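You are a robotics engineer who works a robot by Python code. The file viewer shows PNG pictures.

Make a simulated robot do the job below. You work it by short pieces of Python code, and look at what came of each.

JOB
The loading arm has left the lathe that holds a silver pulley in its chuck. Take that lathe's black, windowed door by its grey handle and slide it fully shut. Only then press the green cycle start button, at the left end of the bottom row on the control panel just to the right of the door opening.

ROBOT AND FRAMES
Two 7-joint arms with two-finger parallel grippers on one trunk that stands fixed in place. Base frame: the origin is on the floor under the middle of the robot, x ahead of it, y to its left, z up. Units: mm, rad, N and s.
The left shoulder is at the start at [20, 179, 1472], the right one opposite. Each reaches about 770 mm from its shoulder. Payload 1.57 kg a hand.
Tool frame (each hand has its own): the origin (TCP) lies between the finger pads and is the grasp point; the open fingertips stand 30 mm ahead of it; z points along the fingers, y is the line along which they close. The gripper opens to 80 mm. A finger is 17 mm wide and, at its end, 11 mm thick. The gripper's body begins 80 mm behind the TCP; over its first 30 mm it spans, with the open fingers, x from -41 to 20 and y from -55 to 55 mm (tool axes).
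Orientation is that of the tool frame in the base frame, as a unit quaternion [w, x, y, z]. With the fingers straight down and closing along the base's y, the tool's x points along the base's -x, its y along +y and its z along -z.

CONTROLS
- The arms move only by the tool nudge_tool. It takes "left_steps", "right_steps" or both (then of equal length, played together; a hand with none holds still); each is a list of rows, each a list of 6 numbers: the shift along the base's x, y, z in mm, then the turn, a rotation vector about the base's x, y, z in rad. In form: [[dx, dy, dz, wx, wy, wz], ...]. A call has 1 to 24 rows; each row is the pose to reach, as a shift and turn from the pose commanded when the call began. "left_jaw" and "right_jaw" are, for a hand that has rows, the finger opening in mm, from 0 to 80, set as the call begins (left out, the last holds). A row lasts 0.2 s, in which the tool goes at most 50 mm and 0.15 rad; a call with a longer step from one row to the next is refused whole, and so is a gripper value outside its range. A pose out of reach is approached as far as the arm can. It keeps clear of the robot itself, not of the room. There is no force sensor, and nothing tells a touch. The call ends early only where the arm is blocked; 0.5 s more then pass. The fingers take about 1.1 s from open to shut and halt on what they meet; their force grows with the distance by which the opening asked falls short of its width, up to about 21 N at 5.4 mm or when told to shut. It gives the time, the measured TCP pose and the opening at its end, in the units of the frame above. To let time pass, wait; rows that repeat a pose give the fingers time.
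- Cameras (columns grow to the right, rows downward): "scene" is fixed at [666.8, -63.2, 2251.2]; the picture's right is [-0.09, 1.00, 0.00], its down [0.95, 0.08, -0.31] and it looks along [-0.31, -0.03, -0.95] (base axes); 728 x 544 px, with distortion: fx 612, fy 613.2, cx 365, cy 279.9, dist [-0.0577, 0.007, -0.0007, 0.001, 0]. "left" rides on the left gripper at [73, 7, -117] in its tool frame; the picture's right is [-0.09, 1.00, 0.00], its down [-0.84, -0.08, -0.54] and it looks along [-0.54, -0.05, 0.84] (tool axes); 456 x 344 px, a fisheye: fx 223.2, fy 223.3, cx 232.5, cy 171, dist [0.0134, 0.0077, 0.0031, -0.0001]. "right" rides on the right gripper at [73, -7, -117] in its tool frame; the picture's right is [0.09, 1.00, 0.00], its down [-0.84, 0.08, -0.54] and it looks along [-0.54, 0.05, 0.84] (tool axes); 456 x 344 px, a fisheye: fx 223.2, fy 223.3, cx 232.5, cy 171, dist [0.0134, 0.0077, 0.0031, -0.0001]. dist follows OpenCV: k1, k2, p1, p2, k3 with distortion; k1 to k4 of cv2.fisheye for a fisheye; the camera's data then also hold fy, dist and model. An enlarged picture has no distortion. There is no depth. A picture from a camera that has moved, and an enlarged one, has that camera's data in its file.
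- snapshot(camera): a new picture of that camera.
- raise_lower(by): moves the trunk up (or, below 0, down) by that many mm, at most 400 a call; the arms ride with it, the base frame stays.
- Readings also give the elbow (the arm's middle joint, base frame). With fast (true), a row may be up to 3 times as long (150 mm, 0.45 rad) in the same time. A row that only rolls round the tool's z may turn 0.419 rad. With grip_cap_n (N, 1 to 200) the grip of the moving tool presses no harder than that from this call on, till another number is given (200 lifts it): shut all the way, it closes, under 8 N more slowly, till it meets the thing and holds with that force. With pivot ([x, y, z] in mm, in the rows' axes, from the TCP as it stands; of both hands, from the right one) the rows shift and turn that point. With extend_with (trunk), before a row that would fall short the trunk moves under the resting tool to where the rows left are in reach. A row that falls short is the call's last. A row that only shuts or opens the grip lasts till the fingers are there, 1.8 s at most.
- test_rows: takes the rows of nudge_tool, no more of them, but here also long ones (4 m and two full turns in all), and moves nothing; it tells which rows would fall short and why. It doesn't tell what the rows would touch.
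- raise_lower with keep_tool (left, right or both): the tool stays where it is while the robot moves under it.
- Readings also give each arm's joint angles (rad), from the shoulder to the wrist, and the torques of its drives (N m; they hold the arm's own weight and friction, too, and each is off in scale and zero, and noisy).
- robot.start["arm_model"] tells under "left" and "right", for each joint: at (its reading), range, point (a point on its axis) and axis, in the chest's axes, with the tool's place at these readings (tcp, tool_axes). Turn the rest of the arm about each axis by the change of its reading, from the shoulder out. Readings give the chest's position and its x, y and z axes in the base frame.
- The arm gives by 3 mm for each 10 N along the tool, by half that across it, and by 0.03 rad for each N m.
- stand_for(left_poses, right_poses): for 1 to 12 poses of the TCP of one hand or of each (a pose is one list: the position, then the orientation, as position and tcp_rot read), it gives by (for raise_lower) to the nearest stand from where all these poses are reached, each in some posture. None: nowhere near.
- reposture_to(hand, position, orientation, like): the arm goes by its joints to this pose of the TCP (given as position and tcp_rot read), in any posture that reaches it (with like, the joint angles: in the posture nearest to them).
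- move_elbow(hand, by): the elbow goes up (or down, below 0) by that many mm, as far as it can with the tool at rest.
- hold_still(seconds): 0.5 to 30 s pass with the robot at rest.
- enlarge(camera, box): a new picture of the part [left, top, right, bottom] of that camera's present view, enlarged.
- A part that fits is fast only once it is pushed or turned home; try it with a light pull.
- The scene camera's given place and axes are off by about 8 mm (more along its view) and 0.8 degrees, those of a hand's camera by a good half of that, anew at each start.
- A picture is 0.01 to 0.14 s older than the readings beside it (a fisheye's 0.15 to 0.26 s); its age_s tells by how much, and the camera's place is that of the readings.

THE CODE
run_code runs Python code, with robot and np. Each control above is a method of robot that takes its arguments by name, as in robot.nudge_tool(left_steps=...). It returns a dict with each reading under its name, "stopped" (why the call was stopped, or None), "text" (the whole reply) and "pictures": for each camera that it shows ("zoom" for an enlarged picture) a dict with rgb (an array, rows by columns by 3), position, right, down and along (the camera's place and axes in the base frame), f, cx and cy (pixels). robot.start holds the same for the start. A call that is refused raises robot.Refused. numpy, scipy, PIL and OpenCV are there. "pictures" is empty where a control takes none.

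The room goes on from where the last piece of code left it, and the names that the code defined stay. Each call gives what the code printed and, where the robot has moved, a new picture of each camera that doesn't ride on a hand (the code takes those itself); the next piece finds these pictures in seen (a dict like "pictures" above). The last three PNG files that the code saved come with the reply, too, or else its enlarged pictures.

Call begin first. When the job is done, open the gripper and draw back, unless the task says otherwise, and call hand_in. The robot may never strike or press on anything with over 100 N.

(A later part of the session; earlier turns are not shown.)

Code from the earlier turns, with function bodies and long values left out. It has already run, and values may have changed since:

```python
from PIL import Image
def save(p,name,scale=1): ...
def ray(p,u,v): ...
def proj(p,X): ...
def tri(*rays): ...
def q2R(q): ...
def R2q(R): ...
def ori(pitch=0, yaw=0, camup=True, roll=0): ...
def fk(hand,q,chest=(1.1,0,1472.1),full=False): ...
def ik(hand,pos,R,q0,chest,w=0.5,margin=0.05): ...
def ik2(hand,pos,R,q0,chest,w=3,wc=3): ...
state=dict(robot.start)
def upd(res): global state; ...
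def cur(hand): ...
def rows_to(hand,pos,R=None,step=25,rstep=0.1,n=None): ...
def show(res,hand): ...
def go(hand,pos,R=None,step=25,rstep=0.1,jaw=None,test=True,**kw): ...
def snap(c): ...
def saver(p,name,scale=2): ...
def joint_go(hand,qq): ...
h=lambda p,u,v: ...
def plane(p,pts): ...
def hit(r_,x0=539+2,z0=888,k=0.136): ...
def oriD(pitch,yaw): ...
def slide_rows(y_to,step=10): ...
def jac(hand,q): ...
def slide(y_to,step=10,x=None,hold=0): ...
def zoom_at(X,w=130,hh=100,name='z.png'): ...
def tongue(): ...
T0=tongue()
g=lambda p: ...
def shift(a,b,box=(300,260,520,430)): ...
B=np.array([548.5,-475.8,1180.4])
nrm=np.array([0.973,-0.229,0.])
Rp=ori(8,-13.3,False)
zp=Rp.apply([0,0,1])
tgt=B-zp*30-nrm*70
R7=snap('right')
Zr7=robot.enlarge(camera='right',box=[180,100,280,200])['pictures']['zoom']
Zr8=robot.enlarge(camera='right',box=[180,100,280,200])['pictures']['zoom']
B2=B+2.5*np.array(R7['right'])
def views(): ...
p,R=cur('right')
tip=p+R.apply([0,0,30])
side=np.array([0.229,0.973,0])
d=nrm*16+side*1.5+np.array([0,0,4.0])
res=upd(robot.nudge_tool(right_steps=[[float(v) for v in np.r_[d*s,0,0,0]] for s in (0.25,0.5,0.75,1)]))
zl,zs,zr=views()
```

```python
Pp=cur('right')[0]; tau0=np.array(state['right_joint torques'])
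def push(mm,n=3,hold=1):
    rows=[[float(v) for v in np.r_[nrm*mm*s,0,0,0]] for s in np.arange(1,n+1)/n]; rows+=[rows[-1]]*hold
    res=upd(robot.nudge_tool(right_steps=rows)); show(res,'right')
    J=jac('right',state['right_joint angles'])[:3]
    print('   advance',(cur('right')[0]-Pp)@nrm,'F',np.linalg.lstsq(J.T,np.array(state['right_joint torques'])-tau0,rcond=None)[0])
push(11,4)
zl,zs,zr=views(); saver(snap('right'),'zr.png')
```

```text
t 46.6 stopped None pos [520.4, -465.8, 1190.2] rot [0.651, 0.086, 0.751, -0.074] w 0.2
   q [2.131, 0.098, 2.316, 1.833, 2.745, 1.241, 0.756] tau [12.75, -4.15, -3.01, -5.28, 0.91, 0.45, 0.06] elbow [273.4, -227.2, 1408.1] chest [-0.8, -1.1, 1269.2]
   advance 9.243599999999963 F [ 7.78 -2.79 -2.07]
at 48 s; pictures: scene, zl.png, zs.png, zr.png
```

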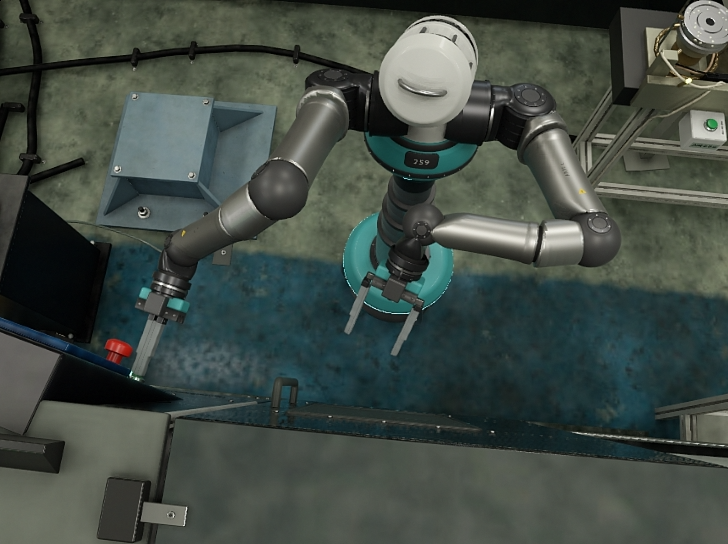

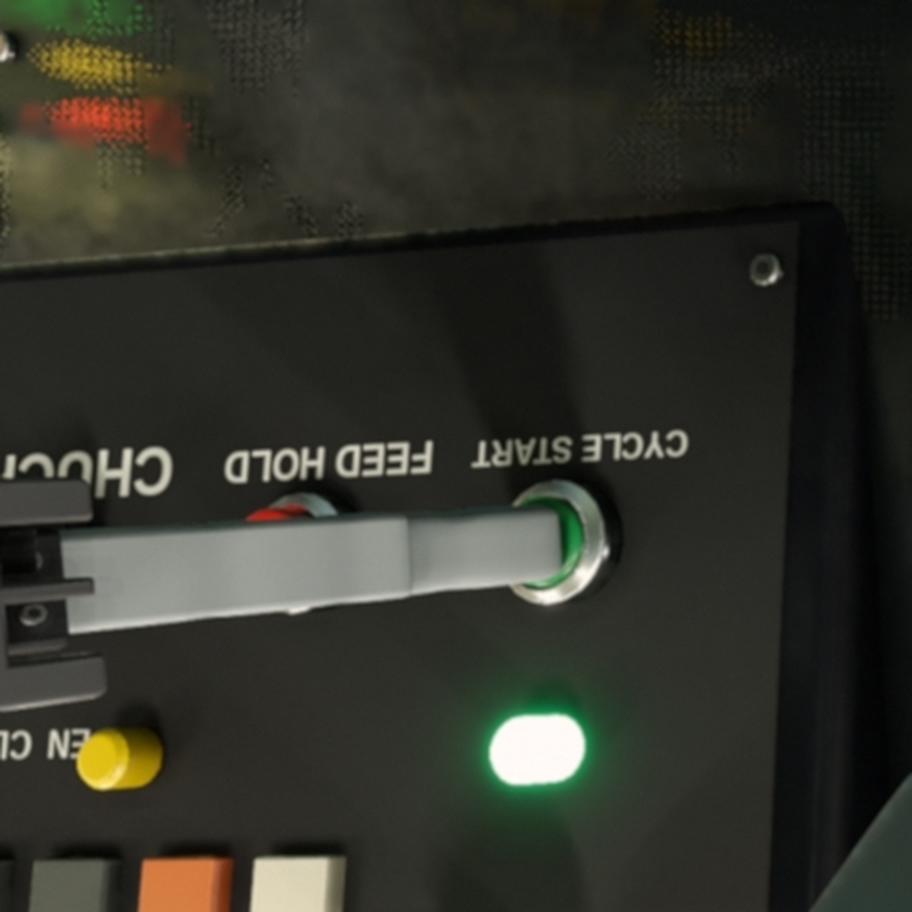

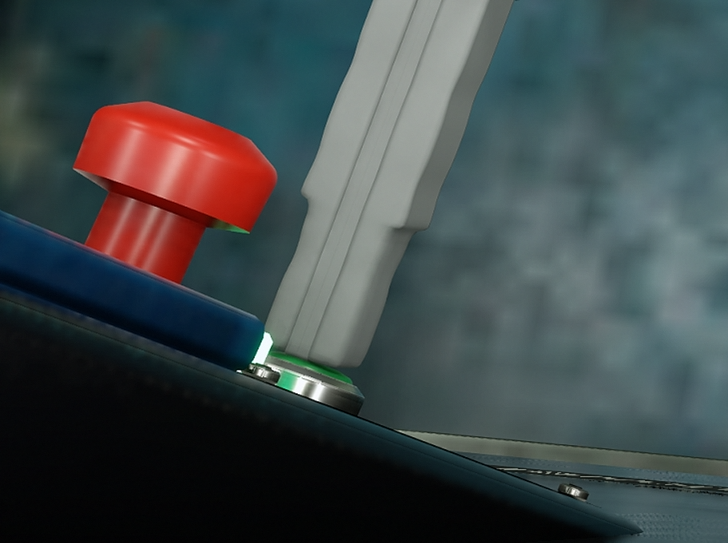

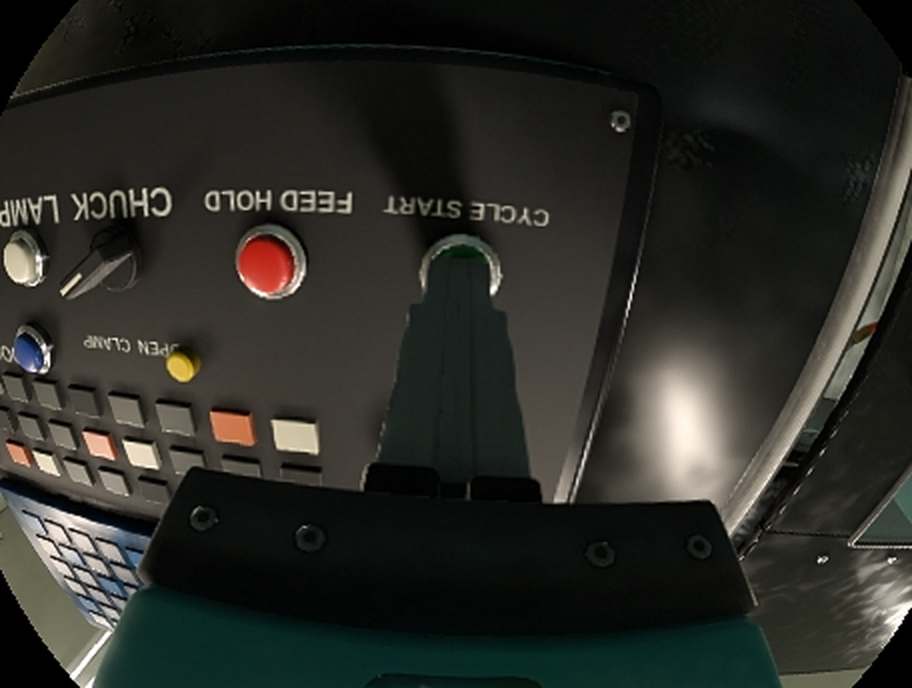

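```python
push(3,2,1)
zs=robot.enlarge(camera='scene',box=[95,325,195,400])['pictures']['zoom']; save(zs,'zs.png')
push(-60,5,0)
go('right',[410,-455,1290],ori(12,-13,False),step=20,jaw=80)
R9=snap('right'); Image.fromarray(R9['rgb'][::-1,::-1]).resize((912,688),Image.LANCZOS).save('r9.png')
L12=snap('left'); Image.fromarray(L12['rgb'][::-1,::-1]).resize((912,688),Image.LANCZOS).save('l12.png')
print('door',shift(T0,tongue()))
```

```text
t 51.1 stopped None pos [520.5, -465.8, 1190.2] rot [0.649, 0.087, 0.752, -0.074] w 0.2
   q [2.129, 0.098, 2.316, 1.829, 2.745, 1.236, 0.757] tau [14.07, -4.49, -2.42, -6.01, 0.88, 0.63, -0.03] elbow [275.9, -231.4, 1402.8] chest [-1.4, -0.0, 1267.9]
   advance 9.340899999999985 F [ 8.73 -2.07 -0.46]
t 52.9 stopped None pos [466.9, -453.6, 1191.0] rot [0.651, 0.086, 0.751, -0.074] w 0.2
   q [2.185, 0.082, 2.274, 2.061, 2.716, 1.415, 0.702] tau [12.28, -2.79, -3.14, -3.49, 0.61, 0.4, 0.07] elbow [267.7, -225.3, 1421.7] chest [-0.6, 0.2, 1268.3]
   advance -45.605700000000034 F [ 1.01 -1.03 -2.51]
t 54.7 stopped None pos [408.5, -454.2, 1288.6] rot [0.626, 0.088, 0.771, -0.072] w 80.0
   q [2.47, -0.056, 2.002, 2.21, 2.354, 1.347, 0.894] tau [8.66, -3.56, -2.67, -4.39, 0.88, 0.36, -0.04] elbow [208.1, -188.4, 1490.7] chest [-0.4, 0.2, 1268.3]
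door (0, 0, 1.0)
at 56 s; pictures: scene, zs.png, r9.png, l12.png
```

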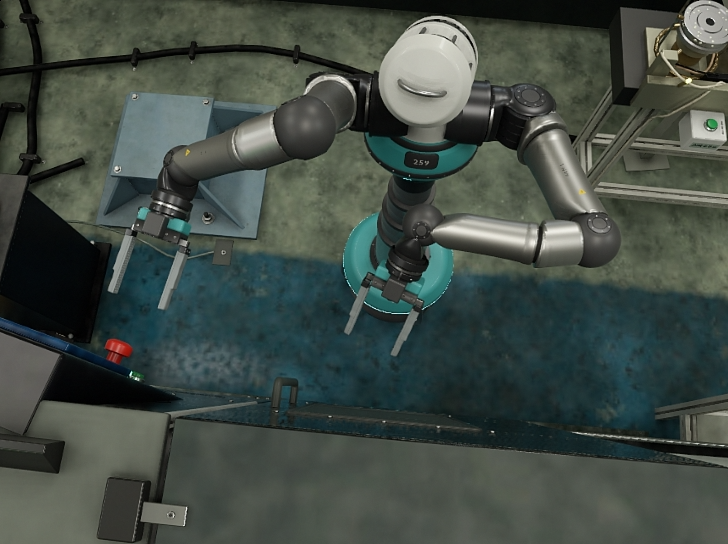

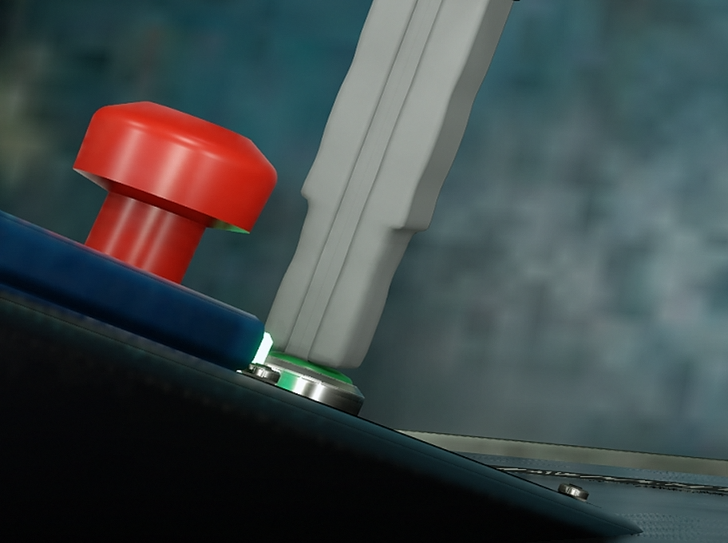

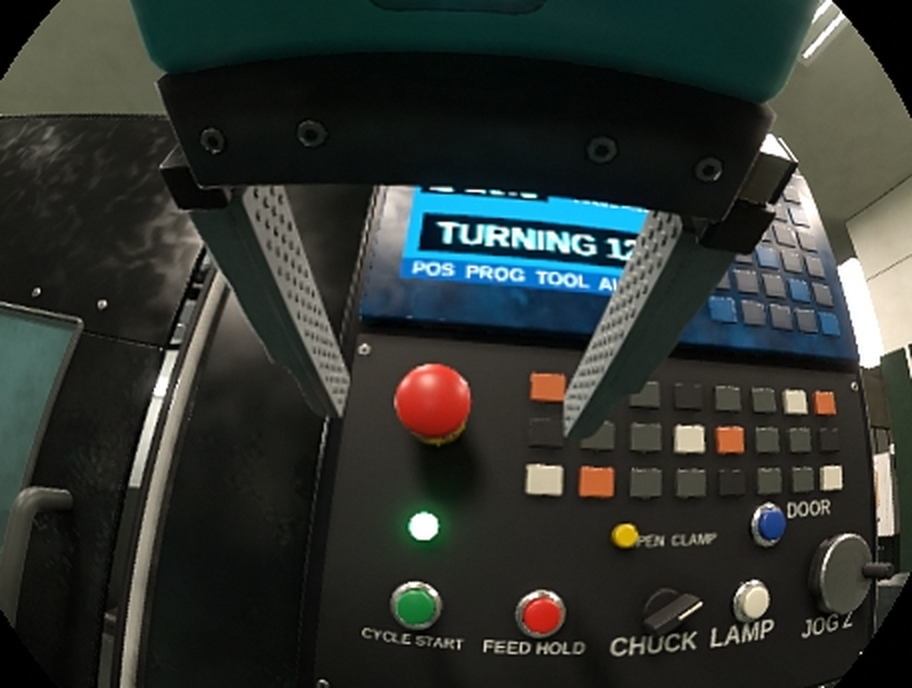

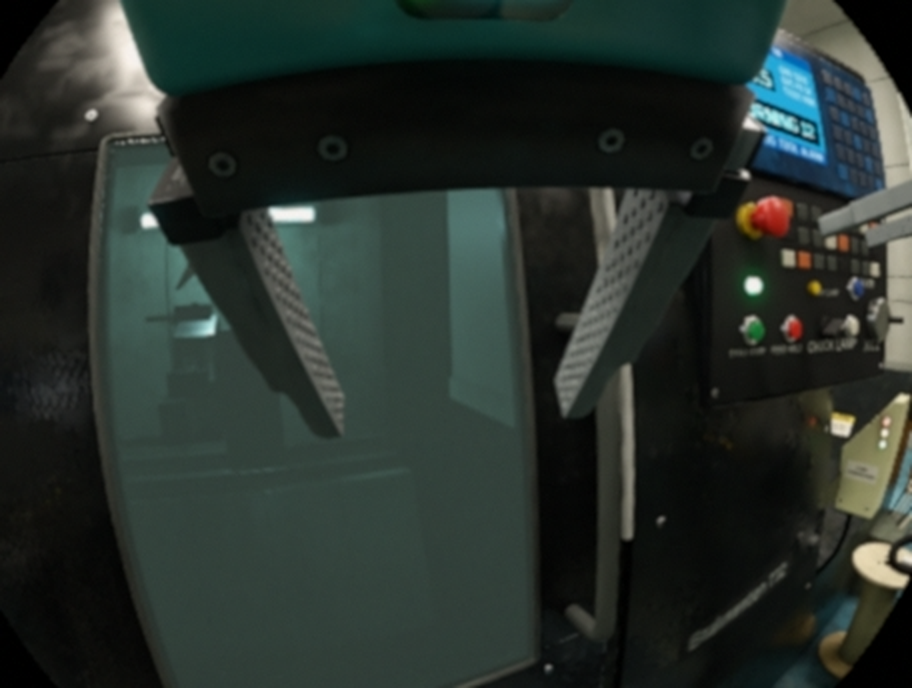

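```python
res=upd(robot.hold_still(seconds=2)); show(res,'left'); show(res,'right')
print('door',shift(T0,tongue()))
R10=snap('right'); Image.fromarray(R10['rgb'][::-1,::-1]).resize((912,688),Image.LANCZOS).save('r10.png')
```

```text
t 60.1 stopped None pos [429.6, -59.2, 1200.8] rot [0.417, 0.146, 0.893, -0.093] w 79.7
   q [1.871, 0.417, -1.623, 2.129, -2.18, 1.318, -1.614] tau [12.42, 1.26, 6.78, -2.62, -0.74, -0.1, 0.14] elbow [285.7, 269.8, 1351.7] chest [-0.5, 0.2, 1268.3]
t 60.1 stopped None pos [408.8, -454.3, 1288.5] rot [0.627, 0.088, 0.771, -0.072] w 80.0
   q [2.47, -0.056, 2.002, 2.21, 2.356, 1.349, 0.892] tau [9.46, -3.8, -2.99, -4.45, 0.79, 0.27, -0.03] elbow [210.8, -191.8, 1490.6] chest [-0.5, 0.2, 1268.3]
door (0, 0, 1.0)
at 60 s; pictures: scene, r10.png
```

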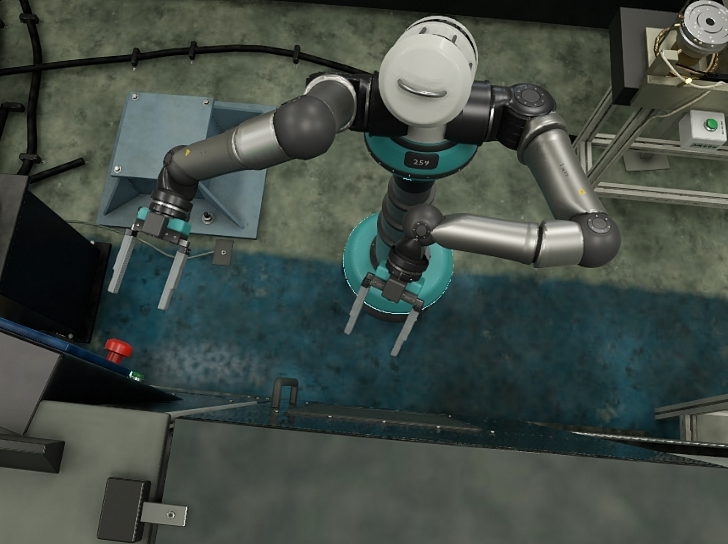

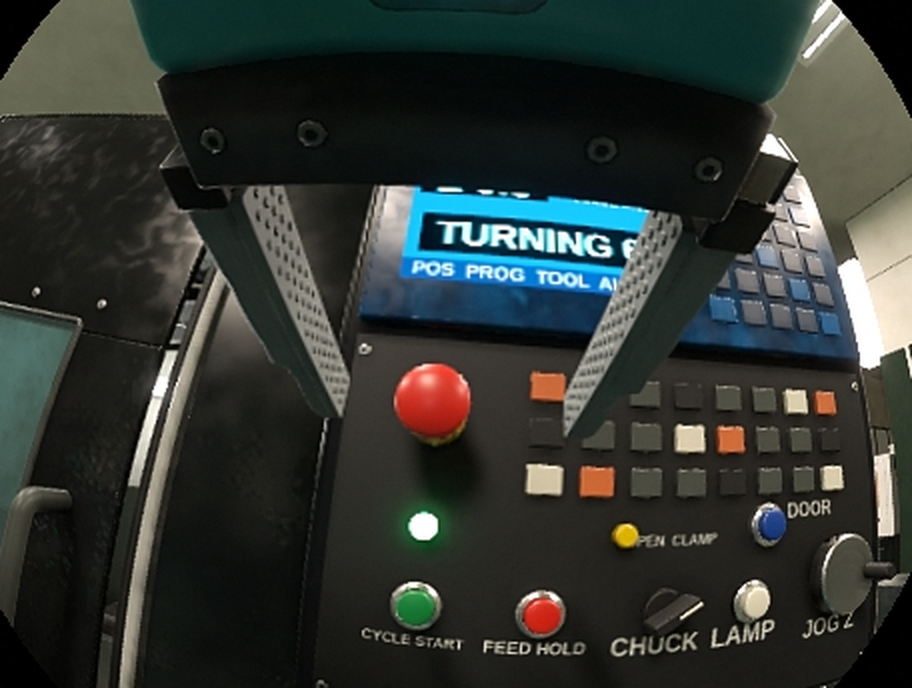

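Request:
hand_in()

```text
Handed in.
```

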